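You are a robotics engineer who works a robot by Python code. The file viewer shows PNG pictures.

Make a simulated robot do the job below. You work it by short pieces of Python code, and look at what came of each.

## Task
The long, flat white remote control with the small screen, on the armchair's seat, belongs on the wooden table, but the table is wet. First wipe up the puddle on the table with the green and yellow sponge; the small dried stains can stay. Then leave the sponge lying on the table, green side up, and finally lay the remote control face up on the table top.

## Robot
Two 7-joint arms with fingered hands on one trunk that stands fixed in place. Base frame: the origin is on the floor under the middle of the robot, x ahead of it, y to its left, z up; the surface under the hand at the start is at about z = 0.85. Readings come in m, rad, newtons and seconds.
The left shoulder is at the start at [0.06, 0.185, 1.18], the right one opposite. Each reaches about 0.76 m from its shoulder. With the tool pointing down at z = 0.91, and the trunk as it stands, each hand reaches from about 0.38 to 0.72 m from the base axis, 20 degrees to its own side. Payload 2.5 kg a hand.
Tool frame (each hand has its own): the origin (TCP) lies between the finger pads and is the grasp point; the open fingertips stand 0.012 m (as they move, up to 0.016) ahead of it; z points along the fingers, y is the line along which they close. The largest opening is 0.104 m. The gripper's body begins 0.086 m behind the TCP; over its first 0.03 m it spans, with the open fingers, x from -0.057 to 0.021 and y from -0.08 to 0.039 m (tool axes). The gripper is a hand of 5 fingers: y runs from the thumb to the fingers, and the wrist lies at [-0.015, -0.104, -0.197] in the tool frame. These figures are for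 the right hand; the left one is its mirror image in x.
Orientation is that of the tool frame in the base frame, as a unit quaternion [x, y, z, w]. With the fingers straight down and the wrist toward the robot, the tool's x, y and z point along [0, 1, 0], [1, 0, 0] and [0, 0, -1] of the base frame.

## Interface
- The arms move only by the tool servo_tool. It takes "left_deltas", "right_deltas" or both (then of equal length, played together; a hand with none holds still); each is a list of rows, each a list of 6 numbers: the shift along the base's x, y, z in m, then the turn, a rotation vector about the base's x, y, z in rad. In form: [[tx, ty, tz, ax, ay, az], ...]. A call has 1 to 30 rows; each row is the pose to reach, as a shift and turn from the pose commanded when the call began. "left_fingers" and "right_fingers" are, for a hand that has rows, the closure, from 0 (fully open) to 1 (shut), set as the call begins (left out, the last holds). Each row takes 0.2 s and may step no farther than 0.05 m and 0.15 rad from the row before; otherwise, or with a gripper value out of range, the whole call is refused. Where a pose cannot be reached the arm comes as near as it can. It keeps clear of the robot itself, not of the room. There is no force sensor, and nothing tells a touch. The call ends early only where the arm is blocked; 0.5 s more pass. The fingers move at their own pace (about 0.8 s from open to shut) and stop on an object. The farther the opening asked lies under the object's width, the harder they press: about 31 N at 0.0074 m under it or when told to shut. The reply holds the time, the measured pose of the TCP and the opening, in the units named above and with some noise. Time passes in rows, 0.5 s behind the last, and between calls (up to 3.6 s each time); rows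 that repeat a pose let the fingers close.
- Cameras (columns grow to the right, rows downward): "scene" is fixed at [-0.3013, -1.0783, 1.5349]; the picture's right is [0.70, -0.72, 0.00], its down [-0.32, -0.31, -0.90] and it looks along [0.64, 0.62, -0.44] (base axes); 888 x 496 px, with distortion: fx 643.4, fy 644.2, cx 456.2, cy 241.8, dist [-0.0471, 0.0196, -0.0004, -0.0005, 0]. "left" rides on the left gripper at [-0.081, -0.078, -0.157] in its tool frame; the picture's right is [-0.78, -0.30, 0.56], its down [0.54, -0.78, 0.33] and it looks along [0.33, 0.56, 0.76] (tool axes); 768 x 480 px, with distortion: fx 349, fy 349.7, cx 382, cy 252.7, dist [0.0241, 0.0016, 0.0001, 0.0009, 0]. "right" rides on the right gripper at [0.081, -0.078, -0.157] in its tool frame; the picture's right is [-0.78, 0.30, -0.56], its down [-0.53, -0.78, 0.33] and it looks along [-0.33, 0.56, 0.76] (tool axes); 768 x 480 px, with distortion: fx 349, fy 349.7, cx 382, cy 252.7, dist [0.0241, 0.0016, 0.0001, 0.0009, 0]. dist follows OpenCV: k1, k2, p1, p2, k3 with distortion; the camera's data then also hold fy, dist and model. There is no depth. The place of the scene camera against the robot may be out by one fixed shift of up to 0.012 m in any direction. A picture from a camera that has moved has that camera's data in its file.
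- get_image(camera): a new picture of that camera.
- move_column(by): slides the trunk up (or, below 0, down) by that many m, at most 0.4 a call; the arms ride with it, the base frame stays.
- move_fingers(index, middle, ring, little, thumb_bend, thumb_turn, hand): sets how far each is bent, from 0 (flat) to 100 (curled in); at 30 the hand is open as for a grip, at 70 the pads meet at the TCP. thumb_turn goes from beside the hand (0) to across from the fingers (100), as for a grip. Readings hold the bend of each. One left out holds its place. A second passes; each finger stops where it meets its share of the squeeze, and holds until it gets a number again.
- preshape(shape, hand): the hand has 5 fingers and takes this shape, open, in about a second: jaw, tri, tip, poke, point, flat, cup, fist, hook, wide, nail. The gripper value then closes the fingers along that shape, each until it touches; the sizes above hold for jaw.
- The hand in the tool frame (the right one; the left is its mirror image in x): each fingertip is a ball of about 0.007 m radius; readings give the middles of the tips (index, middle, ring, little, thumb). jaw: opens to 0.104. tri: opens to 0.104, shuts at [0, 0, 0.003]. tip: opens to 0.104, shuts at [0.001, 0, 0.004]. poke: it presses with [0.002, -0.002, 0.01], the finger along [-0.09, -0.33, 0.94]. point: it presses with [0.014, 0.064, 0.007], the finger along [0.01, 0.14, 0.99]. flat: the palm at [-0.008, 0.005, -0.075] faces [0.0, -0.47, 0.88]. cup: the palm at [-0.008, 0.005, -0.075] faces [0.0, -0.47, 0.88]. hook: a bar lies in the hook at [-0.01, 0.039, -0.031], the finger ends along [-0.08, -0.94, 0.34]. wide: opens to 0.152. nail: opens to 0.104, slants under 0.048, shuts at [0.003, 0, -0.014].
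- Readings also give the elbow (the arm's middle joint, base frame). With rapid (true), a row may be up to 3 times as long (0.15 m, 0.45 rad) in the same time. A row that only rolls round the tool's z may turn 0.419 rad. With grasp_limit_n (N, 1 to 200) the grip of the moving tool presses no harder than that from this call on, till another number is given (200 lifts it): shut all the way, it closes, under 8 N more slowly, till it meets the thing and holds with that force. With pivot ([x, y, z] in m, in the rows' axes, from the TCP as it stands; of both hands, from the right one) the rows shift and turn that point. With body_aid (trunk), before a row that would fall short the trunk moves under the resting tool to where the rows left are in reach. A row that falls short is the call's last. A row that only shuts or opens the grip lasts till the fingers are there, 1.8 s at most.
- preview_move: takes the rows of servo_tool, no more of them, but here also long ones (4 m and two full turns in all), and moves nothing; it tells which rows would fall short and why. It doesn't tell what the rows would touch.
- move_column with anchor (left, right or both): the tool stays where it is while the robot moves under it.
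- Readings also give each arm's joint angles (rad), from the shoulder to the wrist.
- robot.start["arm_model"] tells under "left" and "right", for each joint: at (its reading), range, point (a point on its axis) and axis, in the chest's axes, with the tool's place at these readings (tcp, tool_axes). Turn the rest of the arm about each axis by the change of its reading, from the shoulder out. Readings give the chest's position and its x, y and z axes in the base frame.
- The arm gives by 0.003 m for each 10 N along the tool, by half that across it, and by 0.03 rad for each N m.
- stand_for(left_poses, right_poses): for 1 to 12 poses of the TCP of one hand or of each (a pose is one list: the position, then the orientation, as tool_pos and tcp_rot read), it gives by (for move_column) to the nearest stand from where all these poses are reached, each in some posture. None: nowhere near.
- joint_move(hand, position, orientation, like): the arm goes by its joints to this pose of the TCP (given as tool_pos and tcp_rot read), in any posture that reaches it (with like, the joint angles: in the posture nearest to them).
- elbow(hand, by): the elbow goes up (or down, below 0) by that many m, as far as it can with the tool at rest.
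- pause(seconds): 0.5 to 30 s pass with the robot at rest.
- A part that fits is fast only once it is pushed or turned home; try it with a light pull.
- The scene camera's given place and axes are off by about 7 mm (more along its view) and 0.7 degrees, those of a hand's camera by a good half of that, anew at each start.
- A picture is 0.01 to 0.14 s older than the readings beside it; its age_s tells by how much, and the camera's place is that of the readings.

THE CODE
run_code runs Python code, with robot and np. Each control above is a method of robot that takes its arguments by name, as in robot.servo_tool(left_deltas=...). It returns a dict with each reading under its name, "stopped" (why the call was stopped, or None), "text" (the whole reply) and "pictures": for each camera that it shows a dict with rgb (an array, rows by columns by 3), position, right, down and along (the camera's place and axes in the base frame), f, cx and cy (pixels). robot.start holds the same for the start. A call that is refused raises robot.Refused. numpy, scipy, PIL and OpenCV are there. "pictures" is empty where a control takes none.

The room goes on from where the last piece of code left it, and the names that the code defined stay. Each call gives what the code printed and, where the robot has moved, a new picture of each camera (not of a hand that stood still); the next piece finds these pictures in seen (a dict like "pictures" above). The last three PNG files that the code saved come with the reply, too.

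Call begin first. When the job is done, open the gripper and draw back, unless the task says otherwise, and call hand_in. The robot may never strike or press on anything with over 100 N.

Request:
begin()

```text
The code runs in /workdir/runs/start0.
t: 0.0
left_tool_pos: [0.4886, 0.1524, 1.0663]
left_tcp_rot: [0.707, 0.707, 0.0, -0.001]
left_opening: 0.1035
left_shape: jaw
left_bend: [30.0, 30.0, 30.0, 30.0, 30.0, 97.0]
left_fingertips: [[-0.0057, 0.0582, 0.0027], [0.0108, 0.0586, 0.0032], [0.0284, 0.0597, -0.0001], [0.0431, 0.0573, -0.0198], [0.0004, -0.0587, 0.0023]]
left_joint angles: [1.222, 0.71, -0.796, 1.925, 0.911, -1.784, 0.85]
left_elbow: [0.266, 0.3493, 1.1215]
right_tool_pos: [0.4921, -0.2004, 1.0908]
right_tcp_rot: [0.707, 0.707, 0.0, -0.001]
right_opening: 0.1036
right_shape: jaw
right_bend: [30.0, 30.0, 30.0, 30.0, 30.0, 97.0]
right_fingertips: [[0.0062, 0.058, 0.003], [-0.0108, 0.0588, 0.0037], [-0.0274, 0.0589, 0.0], [-0.0431, 0.0575, -0.0182], [0.0003, -0.0586, 0.0025]]
right_joint angles: [1.384, 0.904, -0.922, 1.876, -2.042, 1.656, -2.354]
right_elbow: [0.2388, -0.3876, 1.1576]
trunk travel left (down, up): [-0.575, 0.365]
chest position: [-0.0009, 0.0002, 1.1802]
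chest axes: [[1.0, -0.0002, 0.0], [0.0002, 1.0, 0.0], [0.0, 0.0, 1.0]]
at 0 s; pictures: scene, right, left
```

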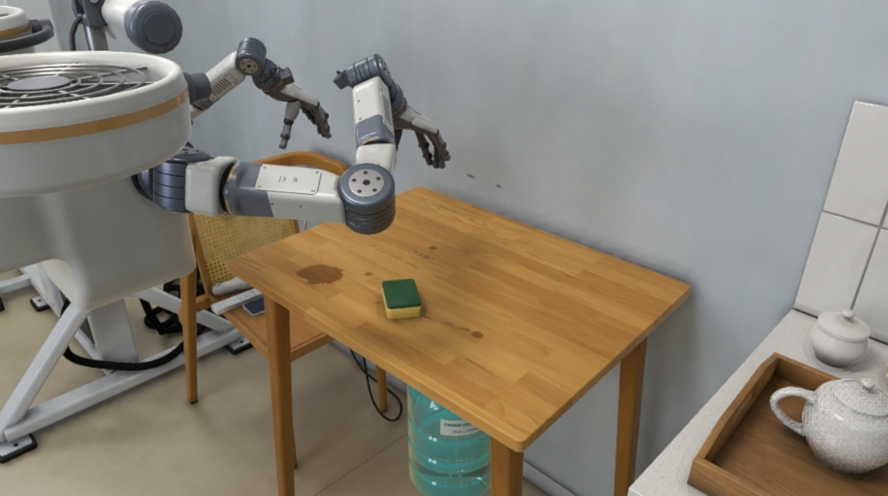

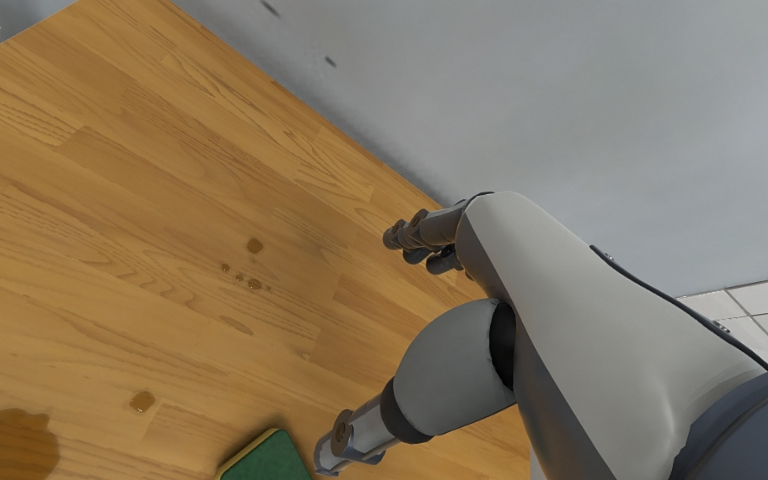

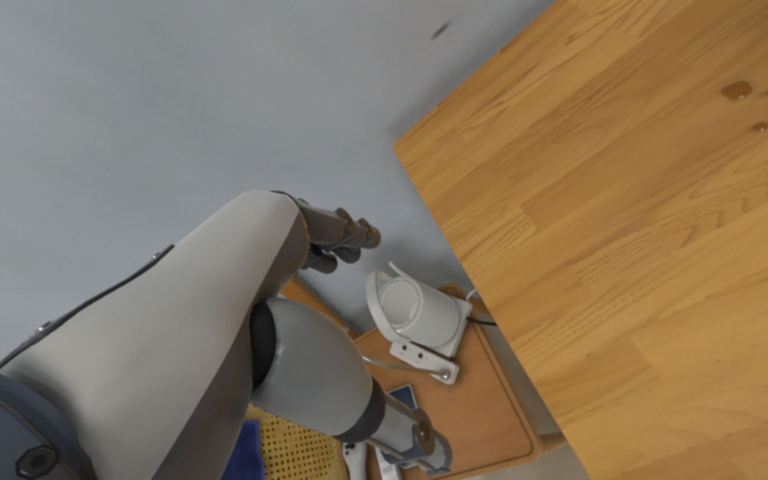

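```python
import cv2, json
from PIL import Image
print(robot.start.keys())
for k,v in robot.start.items():
    if k not in('pictures','text'): print(k,v)
for c,p in robot.start['pictures'].items():
    print(c,{k:v for k,v in p.items() if k!='rgb'})
im=robot.start['pictures']['scene']['rgb']
Image.fromarray(im[130:420,160:560]).resize((1600,1160),Image.LANCZOS).save('a.png')
```

```text
dict_keys(['stopped', 'text', 't', 'left_tool_pos', 'left_tcp_rot', 'left_opening', 'left_shape', 'left_bend', 'left_fingertips', 'left_joint angles', 'left_elbow', 'right_tool_pos', 'right_tcp_rot', 'right_opening', 'right_shape', 'right_bend', 'right_fingertips', 'right_joint angles', 'right_elbow', 'trunk travel left (down, up)', 'chest position', 'chest axes', 'pictures', 'arm_model'])
stopped None
t 0.0
left_tool_pos [0.4886, 0.1524, 1.0663]
left_tcp_rot [0.707, 0.707, 0.0, -0.001]
left_opening 0.1035
left_shape jaw
left_bend [30.0, 30.0, 30.0, 30.0, 30.0, 97.0]
left_fingertips [[-0.0057, 0.0582, 0.0027], [0.0108, 0.0586, 0.0032], [0.0284, 0.0597, -0.0001], [0.0431, 0.0573, -0.0198], [0.0004, -0.0587, 0.0023]]
left_joint angles [1.222, 0.71, -0.796, 1.925, 0.911, -1.784, 0.85]
left_elbow [0.266, 0.3493, 1.1215]
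right_tool_pos [0.4921, -0.2004, 1.0908]
right_tcp_rot [0.707, 0.707, 0.0, -0.001]
right_opening 0.1036
right_shape jaw
right_bend [30.0, 30.0, 30.0, 30.0, 30.0, 97.0]
right_fingertips [[0.0062, 0.058, 0.003], [-0.0108, 0.0588, 0.0037], [-0.0274, 0.0589, 0.0], [-0.0431, 0.0575, -0.0182], [0.0003, -0.0586, 0.0025]]
right_joint angles [1.384, 0.904, -0.922, 1.876, -2.042, 1.656, -2.354]
right_elbow [0.2388, -0.3876, 1.1576]
trunk travel left (down, up) [-0.575, 0.365]
chest position [-0.0009, 0.0002, 1.1802]
chest axes [[1.0, -0.0002, 0.0], [0.0002, 1.0, 0.0], [0.0, 0.0, 1.0]]
arm_model {'left': {'at': [1.22138, 0.71105, -0.79622, 1.92597, 0.91141, -1.78373, 0.8505], 'range': [[-1.15192, 2.96706], [-0.40143, 2.56563], [-2.56563, 2.56563], [0.03491, 2.51327], [-2.86234, 2.86234], [-2.00713, 2.00713], [-3.00197, 3.00197]], 'point': [[0.06, 0.1262, 0.0], [0.06, 0.185, 0.0], [0.1177, 0.2379, -0.021], [0.2658, 0.3504, -0.0601], [0.3161, 0.2977, -0.0152], [0.3847, 0.1678, 0.0832], [0.4178, 0.1678, 0.0393]], 'axis': [[0.0, -1.0, 0.0], [0.3424, 0.0, 0.9396], [-0.7119, -0.6527, 0.2594], [0.1842, -0.5299, -0.8278], [-0.3879, 0.7346, -0.5566], [-0.601, -0.6595, -0.4516], [-0.6011, 0.0005, 0.7992]], 'slides': [False, False, False, False, False, False, False], 'tcp': [0.4889, 0.1527, -0.1141], 'tool_axes': [[0.0004, 1.0, -0.0003], [1.0, -0.0004, -0.0009], [-0.0009, -0.0003, -1.0]]}, 'right': {'at': [1.3844, 0.90321, -0.92153, 1.87588, -2.04256, 1.65544, -2.35375], 'range': [[-1.15192, 2.96706], [-0.40143, 2.56563], [-2.56563, 2.56563], [0.03491, 2.51327], [-2.86234, 2.86234], [-2.00713, 2.00713], [-3.00197, 3.00197]], 'point': [[0.06, -0.1262, 0.0], [0.06, -0.185, 0.0], [0.1093, -0.2486, -0.0093], [0.2388, -0.3872, -0.0214], [0.2972, -0.3404, 0.0201], [0.3875, -0.2156, 0.1069], [0.4206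, -0.2156, 0.0629]], 'axis': [[0.0, -1.0, 0.0], [-0.1853, 0.0, -0.9827], [0.6084, -0.7853, -0.1147], [-0.3191, -0.3743, 0.8707], [0.5104, 0.7062, 0.4907], [-0.5663, 0.7054, -0.4262], [0.6016, 0.0003, -0.7988]], 'slides': [False, False, False, False, False, False, False], 'tcp': [0.4919, -0.2005, -0.0904], 'tool_axes': [[-0.0001, 1.0, 0.0004], [1.0, 0.0001, -0.0003], [-0.0003, 0.0004, -1.0]]}}
scene {'position': array([-0.3013, -1.0783,  1.5349]), 'right': array([ 0.6971, -0.717 ,  0.    ]), 'down': array([-0.318 , -0.3091, -0.8963]), 'along': array([ 0.6426,  0.6248, -0.4435]), 'f': 643.4, 'cx': 456.2, 'cy': 241.8, 'fy': 644.2, 'dist': array([-0.0471,  0.0196, -0.0004, -0.0005,  0.    ]), 'model': 'radial', 'age_s': 0.094}
right {'position': array([ 0.4148, -0.12  ,  1.2475]), 'right': array([ 0.2955, -0.7773,  0.5554]), 'down': array([-0.7778, -0.5334, -0.3327]), 'along': array([ 0.5548, -0.3337, -0.7622]), 'f': 349.0, 'cx': 382.0, 'cy': 252.7, 'fy': 349.7, 'dist': array([0.0241, 0.0016, 0.0001, 0.0009, 0.    ]), 'model': 'radial', 'age_s': 0.091}
left {'position': array([0.4108, 0.0705, 1.2229]), 'right': array([-0.2966, -0.7765, -0.5559]), 'down': array([-0.7775,  0.5344, -0.3316]), 'along': array([ 0.5546,  0.3338, -0.7622]), 'f': 349.0, 'cx': 382.0, 'cy': 252.7, 'fy': 349.7, 'dist': array([0.0241, 0.0016, 0.0001, 0.0009, 0.    ]), 'model': 'radial', 'age_s': 0.111}
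at 0 s; pictures: a.png
```

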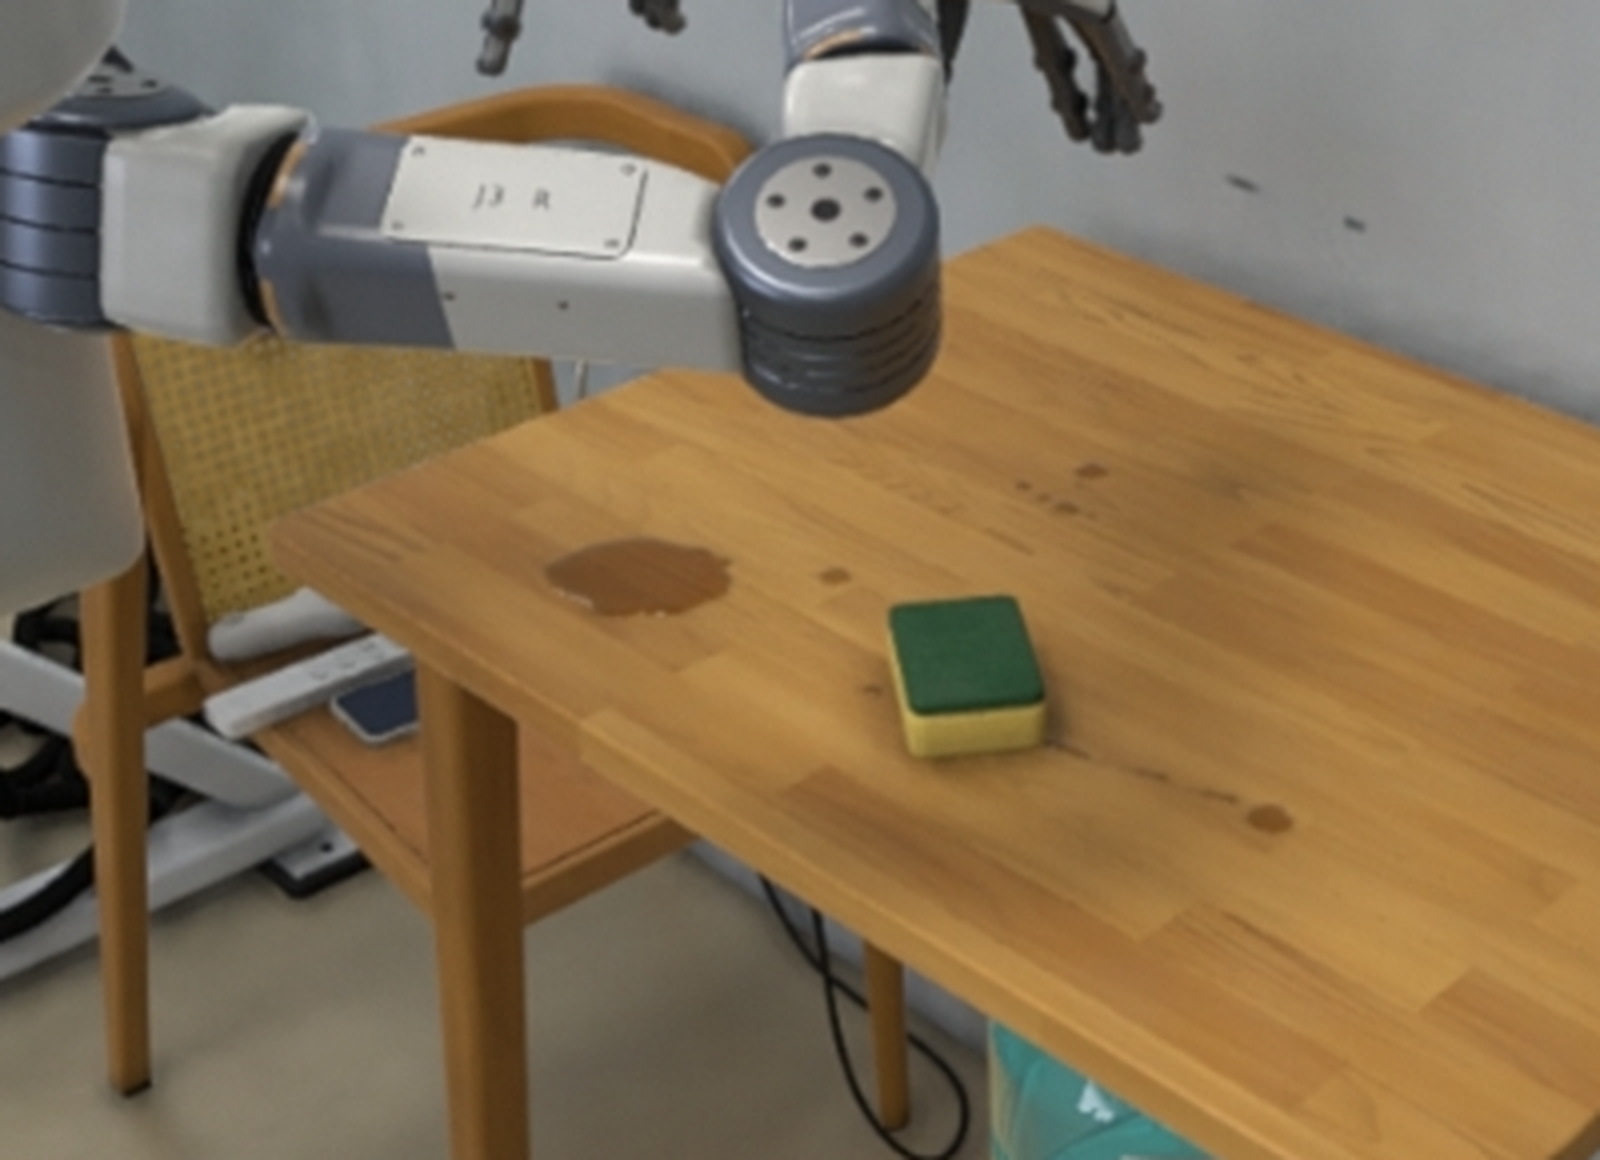

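```python
from scipy.spatial.transform import Rotation as R
def K(p): return np.array([[p['f'],0,p['cx']],[0,p['fy'],p['cy']],[0,0,1.]])
def ray(p,uv):
    n=cv2.undistortPoints(np.array([[uv]],float),K(p),np.array(p['dist'],float))[0,0]
    d=n[0]*p['right']+n[1]*p['down']+p['along']
    return np.array(p['position']),d/np.linalg.norm(d)
def onz(p,uv,z):
    o,d=ray(p,uv); return o+d*(z-o[2])/d[2]
def tri(*obs):
    A=np.zeros((3,3));b=np.zeros(3);rs=[]
    for p,uv in obs:
        o,d=ray(p,uv);M=np.eye(3)-np.outer(d,d);A+=M;b+=M@o;rs.append((o,M))
    x=np.linalg.solve(A,b)
    return x.round(4),[round(float(np.linalg.norm(M@(x-o))),4) for o,M in rs]
def proj(p,X):
    X=np.atleast_2d(np.array(X,float))-p['position']
    c=np.stack([X@p['right'],X@p['down'],X@p['along']],1)
    return cv2.projectPoints(c,np.zeros(3),np.zeros(3),K(p),np.array(p['dist'],float))[0][:,0]
def crop(p,box,s,name,grid=0):
    im=p['rgb'] if isinstance(p,dict) else p
    x0,y0,x1,y1=box
    a=np.array(Image.fromarray(im[y0:y1,x0:x1]).resize(((x1-x0)*s,(y1-y0)*s),Image.BICUBIC))
    if grid:
        for x in range((x0//grid+1)*grid,x1,grid):
            X=int((x-x0+.5)*s);cv2.line(a,(X,0),(X,8),(255,0,0),1);cv2.putText(a,str(x),(X-12,22),0,.4,(255,0,0),1)
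        for y in range((y0//grid+1)*grid,y1,grid):
            Y=int((y-y0+.5)*s);cv2.line(a,(0,Y),(8,Y),(255,0,0),1);cv2.putText(a,str(y),(10,Y+4),0,.4,(255,0,0),1)
    Image.fromarray(a).save(name)
def ortho(p,z,xr,yr,res=0.001,name=None,grid=0.05):
    # top view: up = +x, left = +y
    xs=np.arange(xr[1],xr[0],-res);ys=np.arange(yr[1],yr[0],-res)
    X,Y=np.meshgrid(xs,ys,indexing='ij')
    P=np.stack([X.ravel(),Y.ravel(),np.full(X.size,z)],1)-p['position']
    c=np.stack([P@p['right'],P@p['down'],P@p['along']],1)
    x=c[:,0]/c[:,2];y=c[:,1]/c[:,2];r2=x*x+y*y;k1,k2,p1,p2,k3=p['dist']
    f=1+k1*r2+k2*r2*r2
    u=(x*f+2*p1*x*y+p2*(r2+2*x*x))*p['f']+p['cx'];v=(y*f+p1*(r2+2*y*y)+2*p2*x*y)*p['fy']+p['cy']
    u[c[:,2]<0.01]=-10
    a=cv2.remap(p['rgb'],u.reshape(X.shape).astype('f4'),v.reshape(X.shape).astype('f4'),cv2.INTER_CUBIC)
    if grid:
        for gx in np.arange(np.ceil(xr[0]/grid)*grid,xr[1],grid):
            r=int(round((xr[1]-gx)/res));cv2.putText(a,'%.2f'%gx,(2,r+4),0,.4,(255,0,0),1)
            for gy in np.arange(np.ceil(yr[0]/grid)*grid,yr[1],grid):
                cc=int(round((yr[1]-gy)/res));cv2.drawMarker(a,(cc,r),(255,0,0),cv2.MARKER_CROSS,7,1)
        for gy in np.arange(np.ceil(yr[0]/grid)*grid,yr[1],grid):
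            cc=int(round((yr[1]-gy)/res));cv2.putText(a,'%.2f'%gy,(cc-16,12),0,.4,(255,0,0),1)
    if name: Image.fromarray(a).save(name)
    return a
P0=robot.start['pictures'];S=P0['scene']
print('far left corner',tri((S,(419,186.5)),(P0['left'],(393,148))))
print('drop',tri((S,(433,247.5)),(P0['right'],(255,246)),(P0['left'],(737,91))))
print('drop',tri((P0['right'],(255,246)),(P0['left'],(737,91))))
print('drop2',tri((S,(368.5,273.7)),(P0['right'],(142,402))))
for uv in [(419,186.5),(227,263),(520,445),(692,287),(320,274),(368.5,273.7),(477,334.5)]:
    print(uv,onz(S,uv,0.85).round(3))
ortho(S,0.85,(0.15,0.9),(-0.8,0.3),name='a.png')
ortho(P0['right'],0.85,(0.15,0.9),(-0.8,0.3),name='b.png')
ortho(P0['left'],0.85,(0.15,0.9),(-0.8,0.3),name='c.png');
```

```text
far left corner (array([0.8052, 0.1445, 0.8848]), [0.0054, 0.0054])
drop (array([ 0.595 , -0.1334,  0.8748]), [0.0016, 0.0027, 0.0026])
drop (array([ 0.5997, -0.1365,  0.8643]), [0.0001, 0.0001])
drop2 (array([ 0.4194, -0.1265,  0.8768]), [0.0041, 0.0041])
(419, 186.5) [0.875 0.216 0.85 ]
(227, 263) [0.252 0.183 0.85 ]
(520, 445) [ 0.274 -0.65   0.85 ]
(692, 287) [ 0.884 -0.621  0.85 ]
(320, 274) [ 0.37  -0.011  0.85 ]
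(368.5, 273.7) [ 0.445 -0.085  0.85 ]
(477, 334.5) [ 0.439 -0.412  0.85 ]
at 0 s; pictures: a.png, b.png, c.png
```

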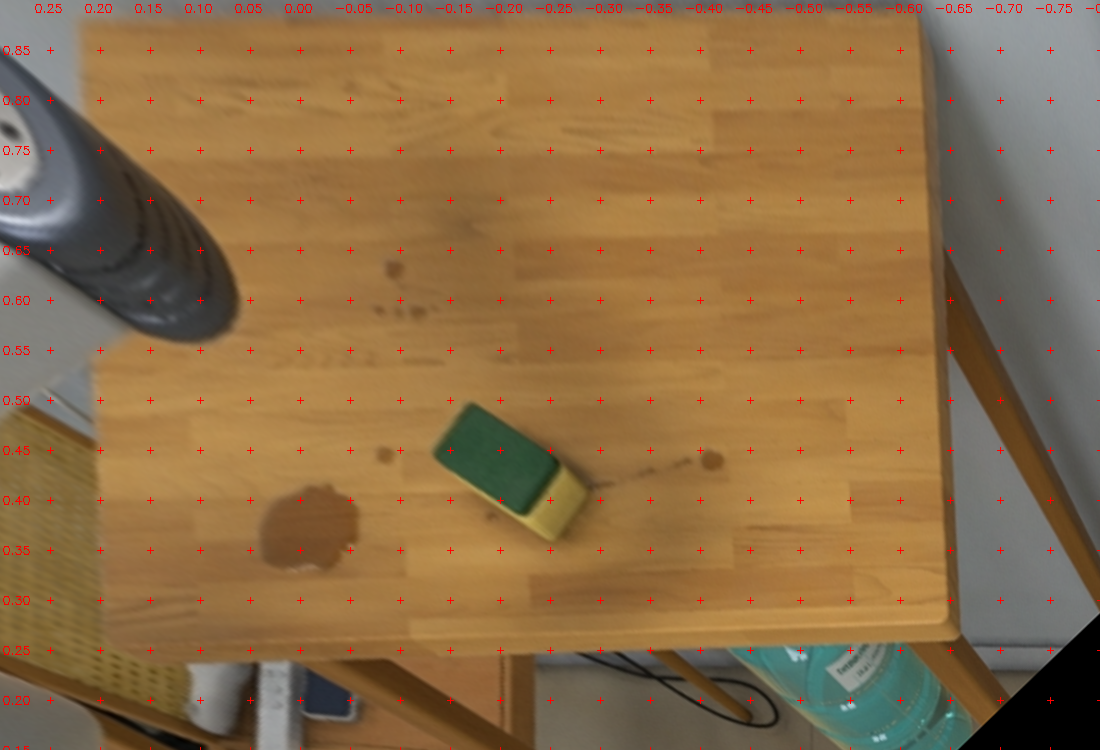

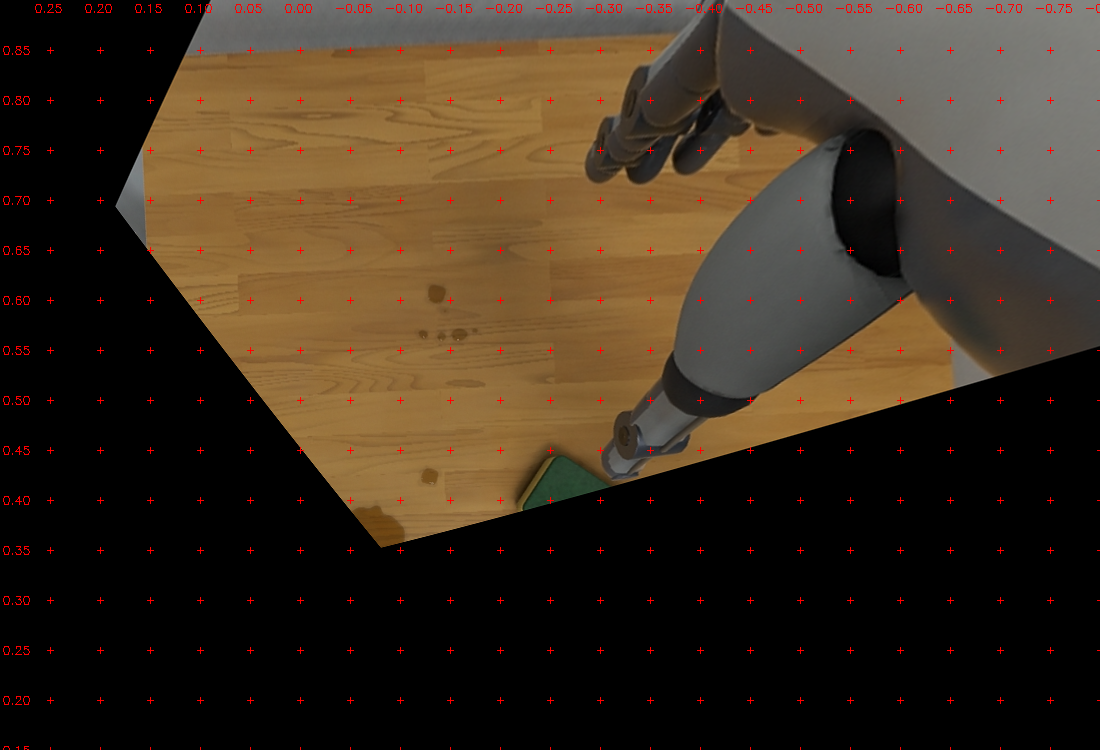

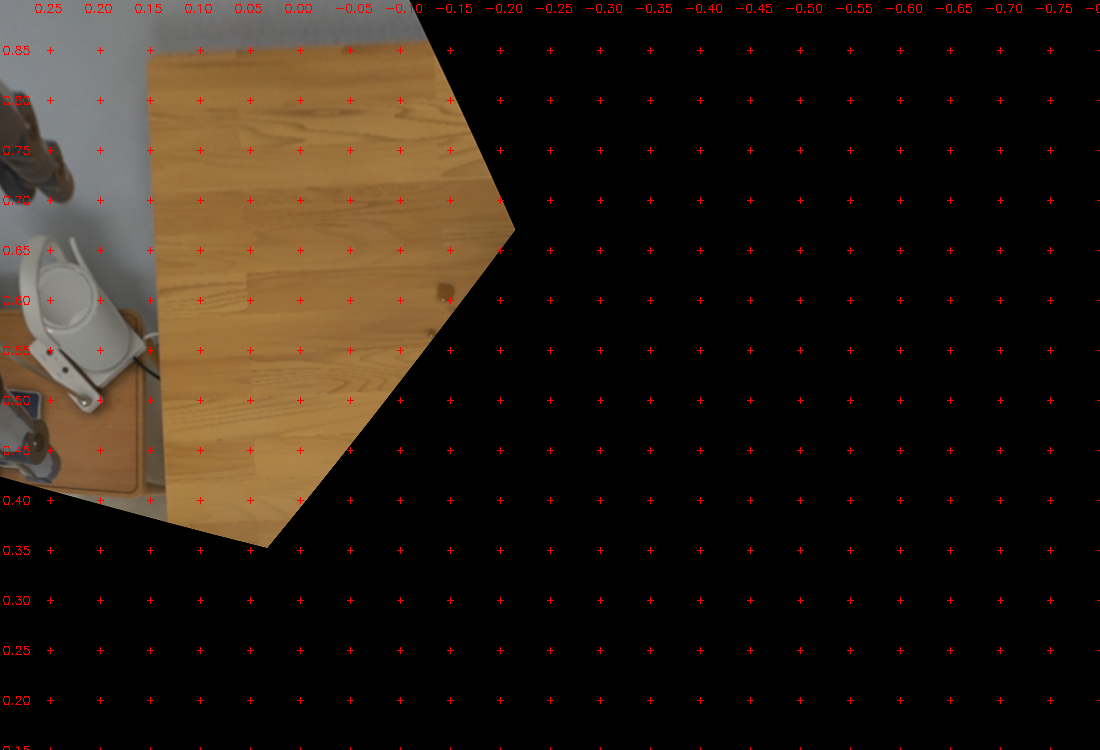

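```python
R0=R.from_matrix(np.array([[0,1,0],[1,0,0],[0,0,-1.]]).T)
def rz(a): return R.from_euler('z',a,degrees=True)
def rx(a): return R.from_euler('x',a,degrees=True)
def ry(a): return R.from_euler('y',a,degrees=True)
last=robot.start
cmd={}
def sync(h=None):
    for k in ([h] if h else ['left','right']):
        cmd[k]=(np.array(last[k+'_tool_pos'],float),R.from_quat(last[k+'_tcp_rot']))
sync()
def upd(r):
    global last
    last=r; return r
def show(h,r=None):
    r=r or last
    Rm=R.from_quat(r[h+'_tcp_rot'])
    print(h,'t',r['t'],'pos',r[h+'_tool_pos'],'cmd',cmd[h][0].round(4),'rerr',(Rm*cmd[h][1].inv()).as_rotvec().round(3),'open',r[h+'_opening'],'elbow',r[h+'_elbow'],'chest',r['chest position'][2],'q',r[h+'_joint angles'],'stopped',r['stopped'])
def interp(p0,r0,p1,r1,step,astep):
    rv=(r1*r0.inv()).as_rotvec()
    n=max(1,int(np.ceil(max(np.linalg.norm(p1-p0)/step,np.linalg.norm(rv)/astep)-1e-6)))
    return [(p0+(p1-p0)*i/n,R.from_rotvec(rv*i/n)*r0) for i in range(1,n+1)]
def plan(h,wps,step=0.03,astep=0.1):
    p,r=cmd[h];out=[]
    for w in wps:
        p1=np.array(w[0],float) if w[0] is not None else p
        r1=w[1] if w[1] is not None else r
        out+=interp(p,r,p1,r1,step,astep);p,r=p1,r1
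    return out
def rows(h,ps):
    p,r=cmd[h]
    return [[float(v) for v in list(a-p)+list((b*r.inv()).as_rotvec())] for a,b in ps]
def path(h,wps,step=0.03,astep=0.1,fingers=None,**kw):
    ps=plan(h,wps,step,astep)
    while ps:
        ch,ps=ps[:30],ps[30:]
        a={h+'_deltas':rows(h,ch)}
        if fingers is not None: a[h+'_fingers']=fingers
        r=upd(robot.servo_tool(**a,**kw))
        cmd[h]=ch[-1]
        err=np.linalg.norm(np.array(r[h+'_tool_pos'])-cmd[h][0])
        if r['stopped'] or err>0.015:
            print('!! ',r['text']);show(h);sync(h);return False
    show(h);return True
def go(h,p=None,r=None,**kw): return path(h,[(p,r)],**kw)
def prev(h,wps,step=0.05,astep=0.15):
    ps=plan(h,wps,step,astep)
    if len(ps)>30: ps=plan(h,wps,step*3,astep*3)
    r=robot.preview_move(**{h+'_deltas':rows(h,ps)})
    print(r['text'] if isinstance(r,dict) else r)
def pic(c):
    return robot.get_image(camera=c)['pictures'][c]
prev('right',[((0.34,-0.22,1.09),R0)])
prev('left',[((0.30,0.42,1.08),R0)])
```

```text
every row is in reach
right fingertips at the last pose, as now bent (base frame): [[0.398, -0.214, 1.086], [0.399, -0.231, 1.085], [0.399, -0.248, 1.089], [0.397, -0.263, 1.108], [0.281, -0.22, 1.087]]
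every row is in reach
left fingertips at the last pose, as now bent (base frame): [[0.358, 0.414, 1.077], [0.359, 0.431, 1.076], [0.36, 0.448, 1.08], [0.357, 0.463, 1.099], [0.241, 0.42, 1.078]]
at 0 s; pictures: scene
```

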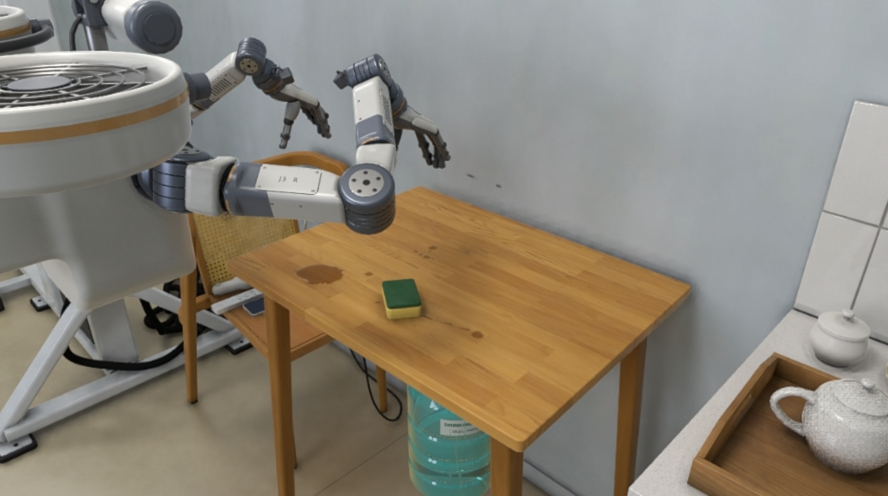

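```python
go('right',(0.34,-0.24,1.08),R0)
go('left',(0.32,0.40,1.08),R0)
```

```text
right t 1.7 pos [0.3398, -0.24, 1.0785] cmd [ 0.34 -0.24  1.08] rerr [ 0.001 -0.001  0.   ] open 0.1037 elbow [0.0908, -0.4528, 1.1854] chest 1.1802 q [1.241, 1.513, -0.724, 2.475, -1.703, 1.529, -2.197] stopped None
left t 4.2 pos [0.3203, 0.4015, 1.0808] cmd [0.32 0.4  1.08] rerr [-0.001 -0.004  0.001] open 0.1039 elbow [-0.0409, 0.4253, 1.2426] chest 1.178 q [1.117, 2.086, -0.897, 2.11, 1.82, -1.044, 0.134] stopped None
at 4 s; pictures: scene, right, left
```

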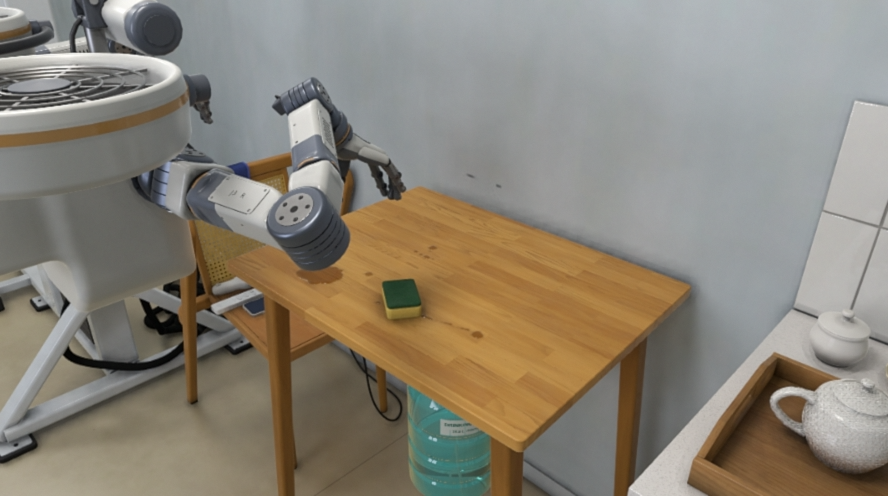

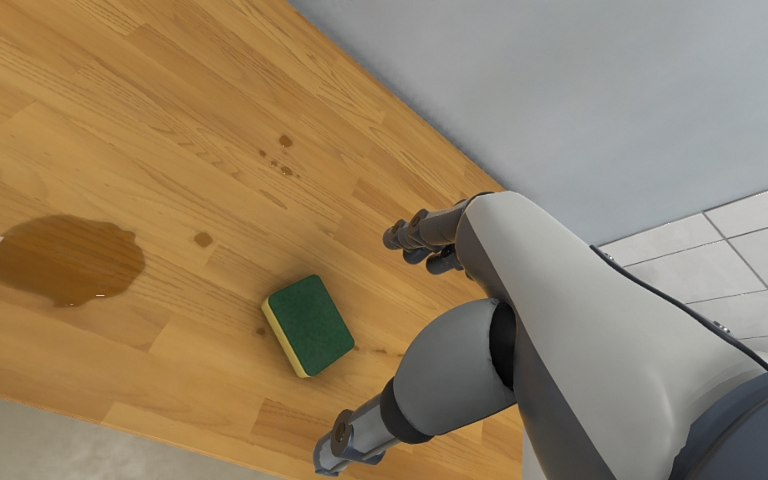

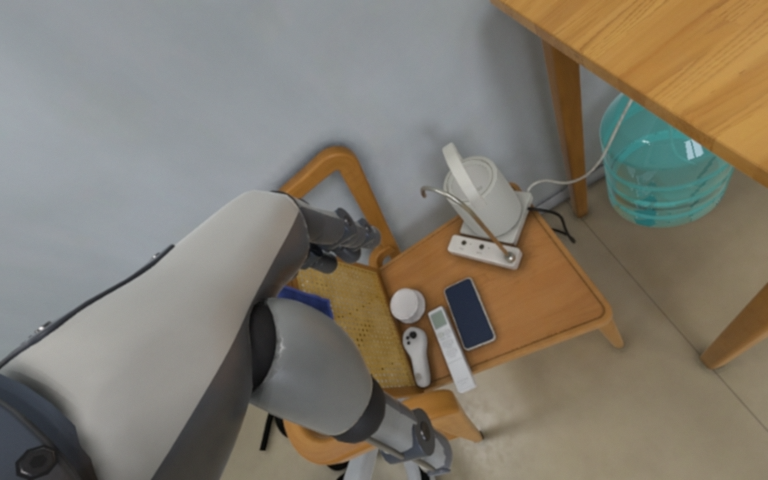

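```python
P1=dict(seen)
crop(P1['left'],(340,220,560,440),5,'a.png',20)
crop(P1['right'],(180,210,400,400),5,'b.png',20)
# table height via feature matches between the hand cams
def zfit(pa,pb,xr,yr,zs):
    out=[]
    for z in zs:
        a=cv2.cvtColor(ortho(pa,z,xr,yr,grid=0),cv2.COLOR_RGB2GRAY).astype('f4');b=cv2.cvtColor(ortho(pb,z,xr,yr,grid=0),cv2.COLOR_RGB2GRAY).astype('f4')
        a-=cv2.GaussianBlur(a,(0,0),8);b-=cv2.GaussianBlur(b,(0,0),8)
        m=cv2.matchTemplate(a,b[20:-20,20:-20],cv2.TM_CCOEFF_NORMED);_,v,_,l=cv2.minMaxLoc(m)
        print(round(z,3),round(v,3),'dy,dx mm',20-l[0],20-l[1])
zfit(P0['right'],P1['right'],(0.45,0.7),(-0.24,-0.03),np.arange(0.85,0.89,0.005))
print()
zfit(P0['left'],P1['right'],(0.58,0.8),(-0.15,0.05),np.arange(0.85,0.89,0.005))
```

```text
0.85 0.91 dy,dx mm 0 0
0.855 0.896 dy,dx mm 0 2
0.86 0.891 dy,dx mm 1 4
0.865 0.872 dy,dx mm 1 6
0.87 0.876 dy,dx mm 2 9
0.875 0.871 dy,dx mm 2 11
0.88 0.876 dy,dx mm 3 13
0.885 0.87 dy,dx mm 3 15
0.89 0.874 dy,dx mm 4 17

0.85 0.58 dy,dx mm -10 4
0.855 0.507 dy,dx mm -6 6
0.86 0.446 dy,dx mm -3 7
0.865 0.414 dy,dx mm 0 9
0.87 0.386 dy,dx mm 3 11
0.875 0.356 dy,dx mm 6 13
0.88 0.336 dy,dx mm 10 14
0.885 0.318 dy,dx mm 13 16
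0.89 0.288 dy,dx mm 17 18
at 4 s; pictures: a.png, b.png
```

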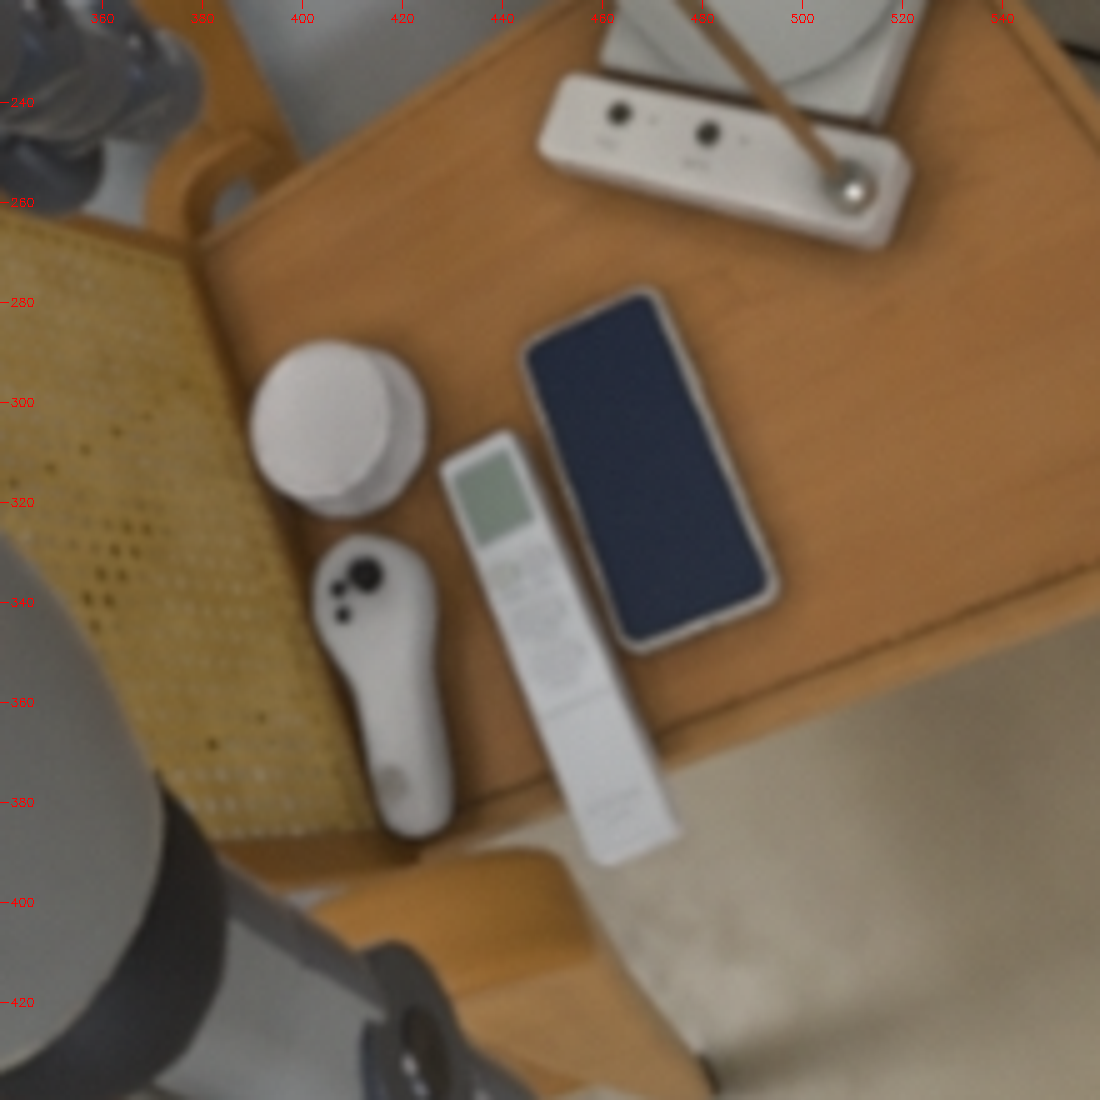

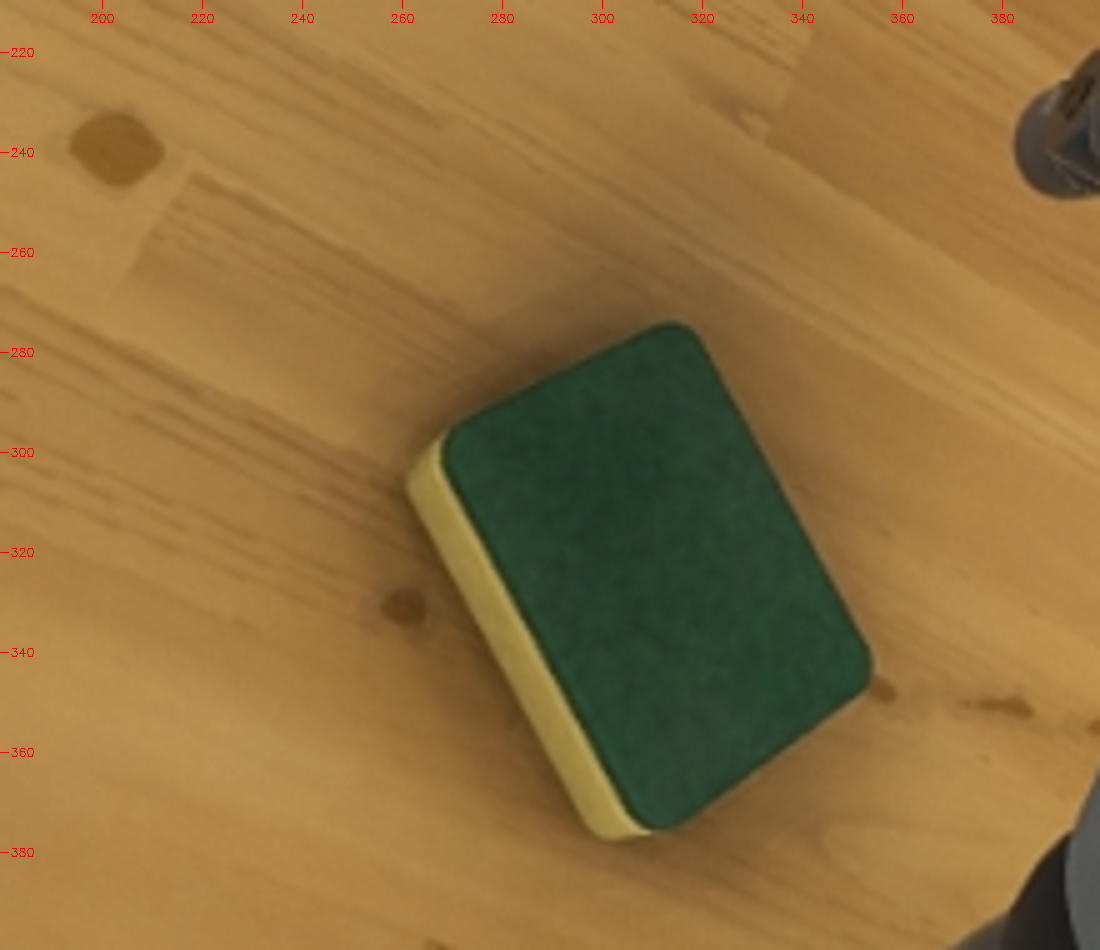

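```python
crop(P0['right'],(200,400,340,480),6,'c.png',20)
ortho(P1['right'],0.85,(0.2,0.65),(-0.45,0.1),res=0.0005,name='a.png')
ortho(P1['right'],0.88,(0.28,0.5),(-0.38,-0.14),res=0.00025,name='b.png',grid=0.02)
def greenmask(p):
    im=p['rgb'].astype(int)
    m=((im[...,1]>im[...,0]+12)&(im[...,1]>im[...,2]+4)).astype('u1')
    m=cv2.morphologyEx(m,cv2.MORPH_OPEN,np.ones((3,3)))
    n,l,st,c=cv2.connectedComponentsWithStats(m)
    return l,st,c
for z in [0.87,0.875,0.88,0.885,0.89]:
  for p in [P0['right'],P1['right']]:
    a=ortho(p,z,(0.28,0.5),(-0.38,-0.14),res=0.0005,grid=0).astype(int)
    m=((a[...,1]>a[...,0]+12)&(a[...,1]>a[...,2]+4)).astype('u1')
    ys,xs=np.nonzero(m);X=0.5-ys*0.0005;Y=-0.14-xs*0.0005
    u=np.array([np.cos(np.radians(56)),np.sin(np.radians(56))]);v=np.array([u[1],-u[0]])
    print(z,'max u',np.percentile(X*u[0]+Y*u[1],99.8).round(4),'max v',np.percentile(X*v[0]+Y*v[1],99.8).round(4),cv2.minAreaRect(np.stack([X,Y],1).astype('f4')*1000))
```

```text
0.87 max u 0.0406 max v 0.5106 ((421.73846435546875, -253.70770263671875), (40.520084381103516, 84.2852783203125), 15.255118370056152)
0.87 max u 0.0435 max v 0.5137 ((395.78985595703125, -272.28936767578125), (96.67752838134766, 66.9103012084961), 56.65929412841797)
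0.875 max u 0.0418 max v 0.5093 ((421.65765380859375, -251.91156005859375), (40.08155059814453, 82.96968841552734), 15.255118370056152)
0.875 max u 0.0431 max v 0.5109 ((393.9079895019531, -270.7688903808594), (95.45089721679688, 66.06607055664062), 56.611488342285156)
0.88 max u 0.0431 max v 0.508 ((421.6115417480469, -250.24229431152344), (39.555320739746094, 82.35574340820312), 15.255159378051758)
0.88 max u 0.0428 max v 0.508 ((392.0897521972656, -269.13702392578125), (94.159912109375, 65.17256164550781), 56.72510528564453)
0.885 max u 0.0443 max v 0.5067 ((421.50128173828125, -248.36837768554688), (39.026214599609375, 81.1258316040039), 15.376252174377441)
0.885 max u 0.0423 max v 0.5052 ((390.2932434082031, -267.6565246582031), (92.78544616699219, 64.21649169921875), 56.63365173339844)
0.89 max u 0.0455 max v 0.5053 ((421.4173583984375, -246.6134796142578), (38.45899963378906, 79.8122787475586), 15.255112648010254)
0.89 max u 0.0419 max v 0.5024 ((388.5037841796875, -266.1156921386719), (91.4604721069336, 63.33271408081055), 56.56013107299805)
at 4 s; pictures: c.png, a.png, b.png
```

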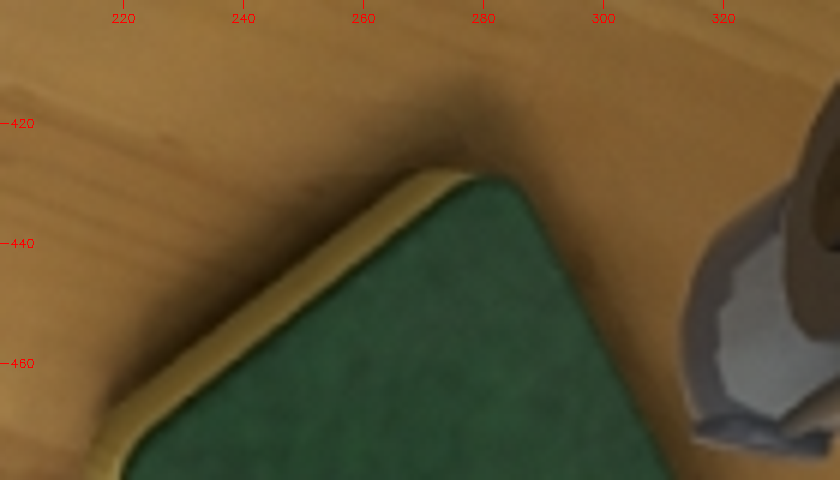

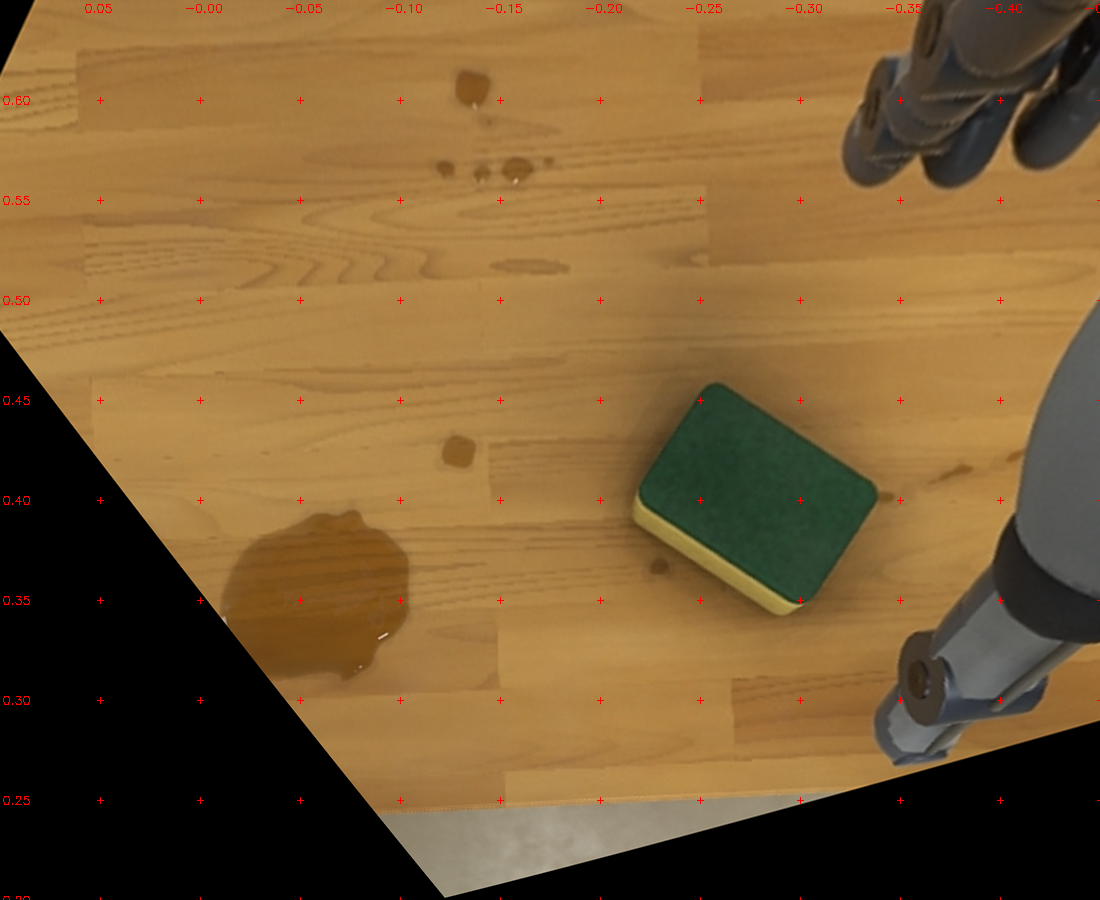

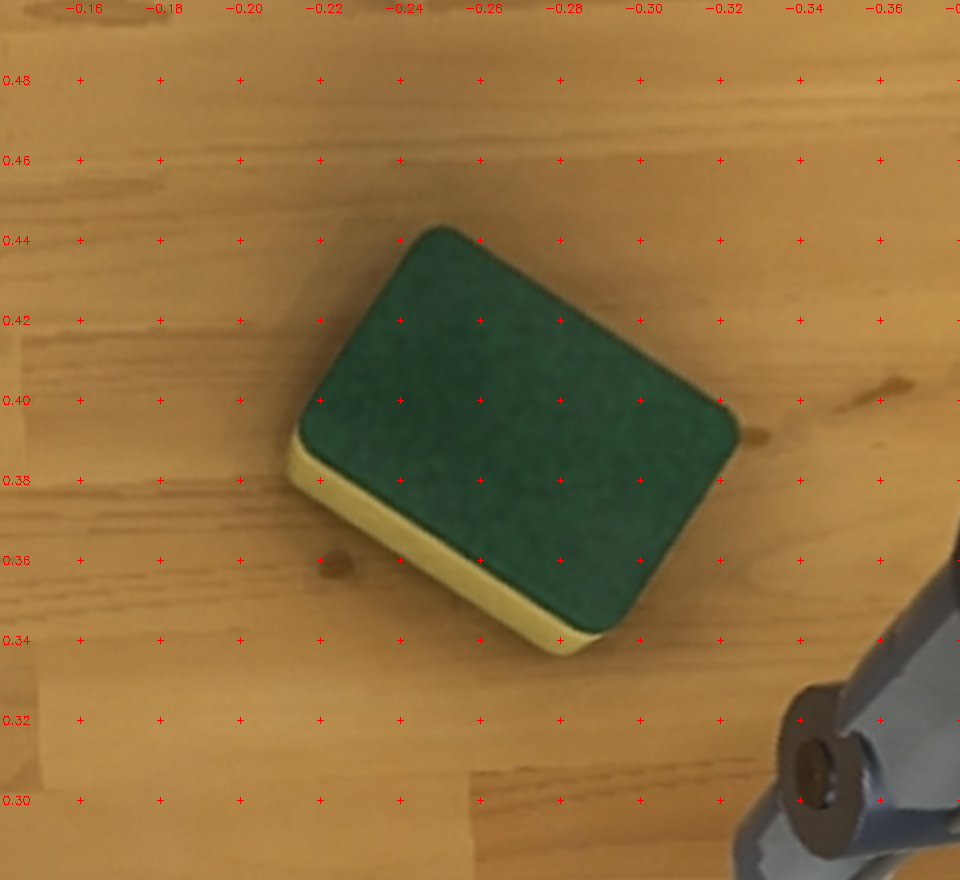

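```python
Rg=rz(-33.3)*R0
sp=np.array([0.392,-0.269,0.873])
gp=sp+Rg.apply([0.004,0,0])
print(gp)
prev('right',[(gp+[0,0,0.12],Rg),(gp,Rg)])
prev('right',[(gp+[0,0,0.12],Rg),(gp,Rg),((0.35,-0.16,0.9),R0),((0.31,-0.16,0.872),R0),((0.31,0.04,0.872),R0),((0.42,0.04,0.872),R0)])
def pose(p,r): return [float(v) for v in list(p)+list(r.as_quat())]
r=robot.stand_for(right_poses=[pose(gp,Rg),pose((0.31,-0.16,0.872),R0),pose((0.31,0.04,0.872),R0),pose((0.31,0.04,0.872),rz(30)*R0)])
print(r['text'] if isinstance(r,dict) else r)
```

```text
[ 0.39419609 -0.26565677  0.873     ]
every row is in reach
right fingertips at the last pose, as now bent (base frame): [[0.446, -0.293, 0.869], [0.437, -0.307, 0.868], [0.428, -0.322, 0.872], [0.418, -0.333, 0.891], [0.345, -0.233, 0.87]]
right hand would fall short: row 12, 13 (row 12: joint 4 at its end (1 is at the shoulder); short by 0.045 m and 0.0 rad; another posture of the arm reaches the last pose; with body_aid the robot looks for a place from which the rows are in reach)
right fingertips at the last pose, as now bent (base frame): [[0.478, 0.046, 0.868], [0.479, 0.029, 0.867], [0.479, 0.012, 0.871], [0.477, -0.003, 0.89], [0.361, 0.04, 0.869]]
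by: 0.1
at 4 s; pictures: scene
```

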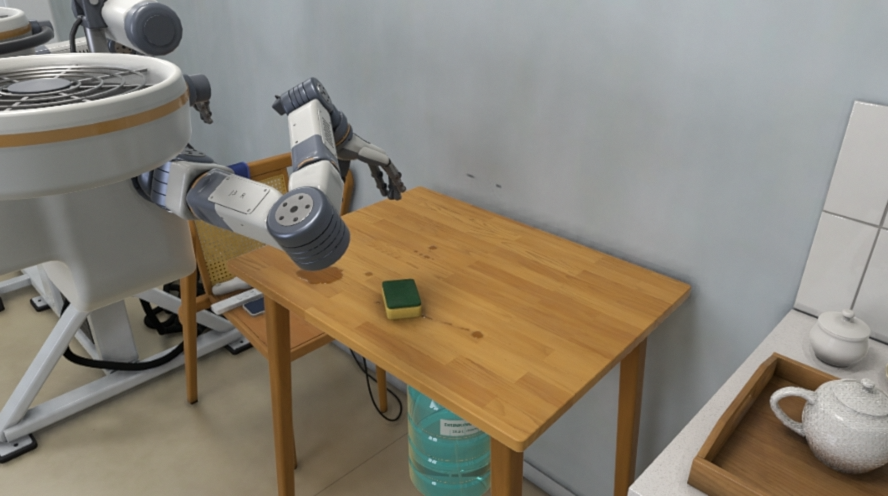

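```python
upd(robot.move_column(by=0.12));sync();show('right');show('left')
prev('right',[((0.42,-0.27,1.1),R0),(gp+[0,0,0.1],Rg),(gp,Rg),((0.35,-0.16,0.9),R0),((0.31,-0.16,0.872),R0),((0.31,0.04,0.872),R0),((0.42,0.04,0.872),R0)])
path('right',[((0.42,-0.27,1.1),R0),(gp+[0,0,0.09],Rg)],fingers=0.4)
print(last['right_fingertips'],last['right_opening'])
go('right',fingers=0.0); go('right')
print(last['right_fingertips'],last['right_opening'])
```

```text
right t 6.3 pos [0.3398, -0.2394, 1.1988] cmd [ 0.3398 -0.2394  1.1988] rerr [0. 0. 0.] open 0.1037 elbow [0.0922, -0.4516, 1.3046] chest 1.2981 q [1.29, 1.508, -0.764, 2.47, -1.696, 1.536, -2.199] stopped None
left t 6.3 pos [0.3203, 0.3998, 1.1998] cmd [0.3203 0.3998 1.1998] rerr [0. 0. 0.] open 0.1039 elbow [-0.0446, 0.4293, 1.3565] chest 1.2981 q [1.136, 2.08, -0.909, 2.115, 1.806, -1.052, 0.141] stopped None
right hand would fall short: row 11, 12, 13, 14, 15 (row 11: joint 3, 5 at its end (1 is at the shoulder); short by 0.019 m and 0.105 rad; another posture of the arm reaches the last pose; with body_aid the robot looks for a place from which the rows are in reach)
right fingertips at the last pose, as now bent (base frame): [[0.478, 0.045, 0.869], [0.479, 0.028, 0.868], [0.479, 0.011, 0.872], [0.477, -0.004, 0.891], [0.361, 0.039, 0.87]]
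right t 9.0 pos [0.3945, -0.2674, 0.9626] cmd [ 0.3942 -0.2657  0.963 ] rerr [ 0.     0.    -0.001] open 0.0647 elbow [0.1463, -0.4242, 1.2102] chest 1.2982 q [0.707, 1.171, -1.183, 2.192, -2.724, 1.45, -1.471] stopped None
[[0.005, 0.038, 0.0045], [-0.011, 0.0385, 0.0045], [-0.0273, 0.0394, -0.0003], [-0.0416, 0.0408, -0.0116], [-0.0005, -0.0397, 0.003]] 0.0647
right t 9.9 pos [0.3944, -0.2653, 0.9629] cmd [ 0.3942 -0.2657  0.963 ] rerr [-0.001  0.002  0.003] open 0.1029 elbow [0.1464, -0.427, 1.2087] chest 1.2981 q [0.707, 1.171, -1.183, 2.192, -2.723, 1.45, -1.475] stopped None
right t 10.2 pos [0.3944, -0.2654, 0.9629] cmd [ 0.3942 -0.2657  0.963 ] rerr [-0.001  0.002  0.003] open 0.1029 elbow [0.1446, -0.4234, 1.211] chest 1.2981 q [0.707, 1.171, -1.183, 2.192, -2.723, 1.45, -1.475] stopped None
[[0.0061, 0.0537, 0.0044], [-0.0102, 0.0589, 0.0033], [-0.0283, 0.0598, -0.0004], [-0.0432, 0.0567, -0.019], [-0.0003, -0.0605, 0.0028]] 0.1029
at 10 s; pictures: scene, right, left
```

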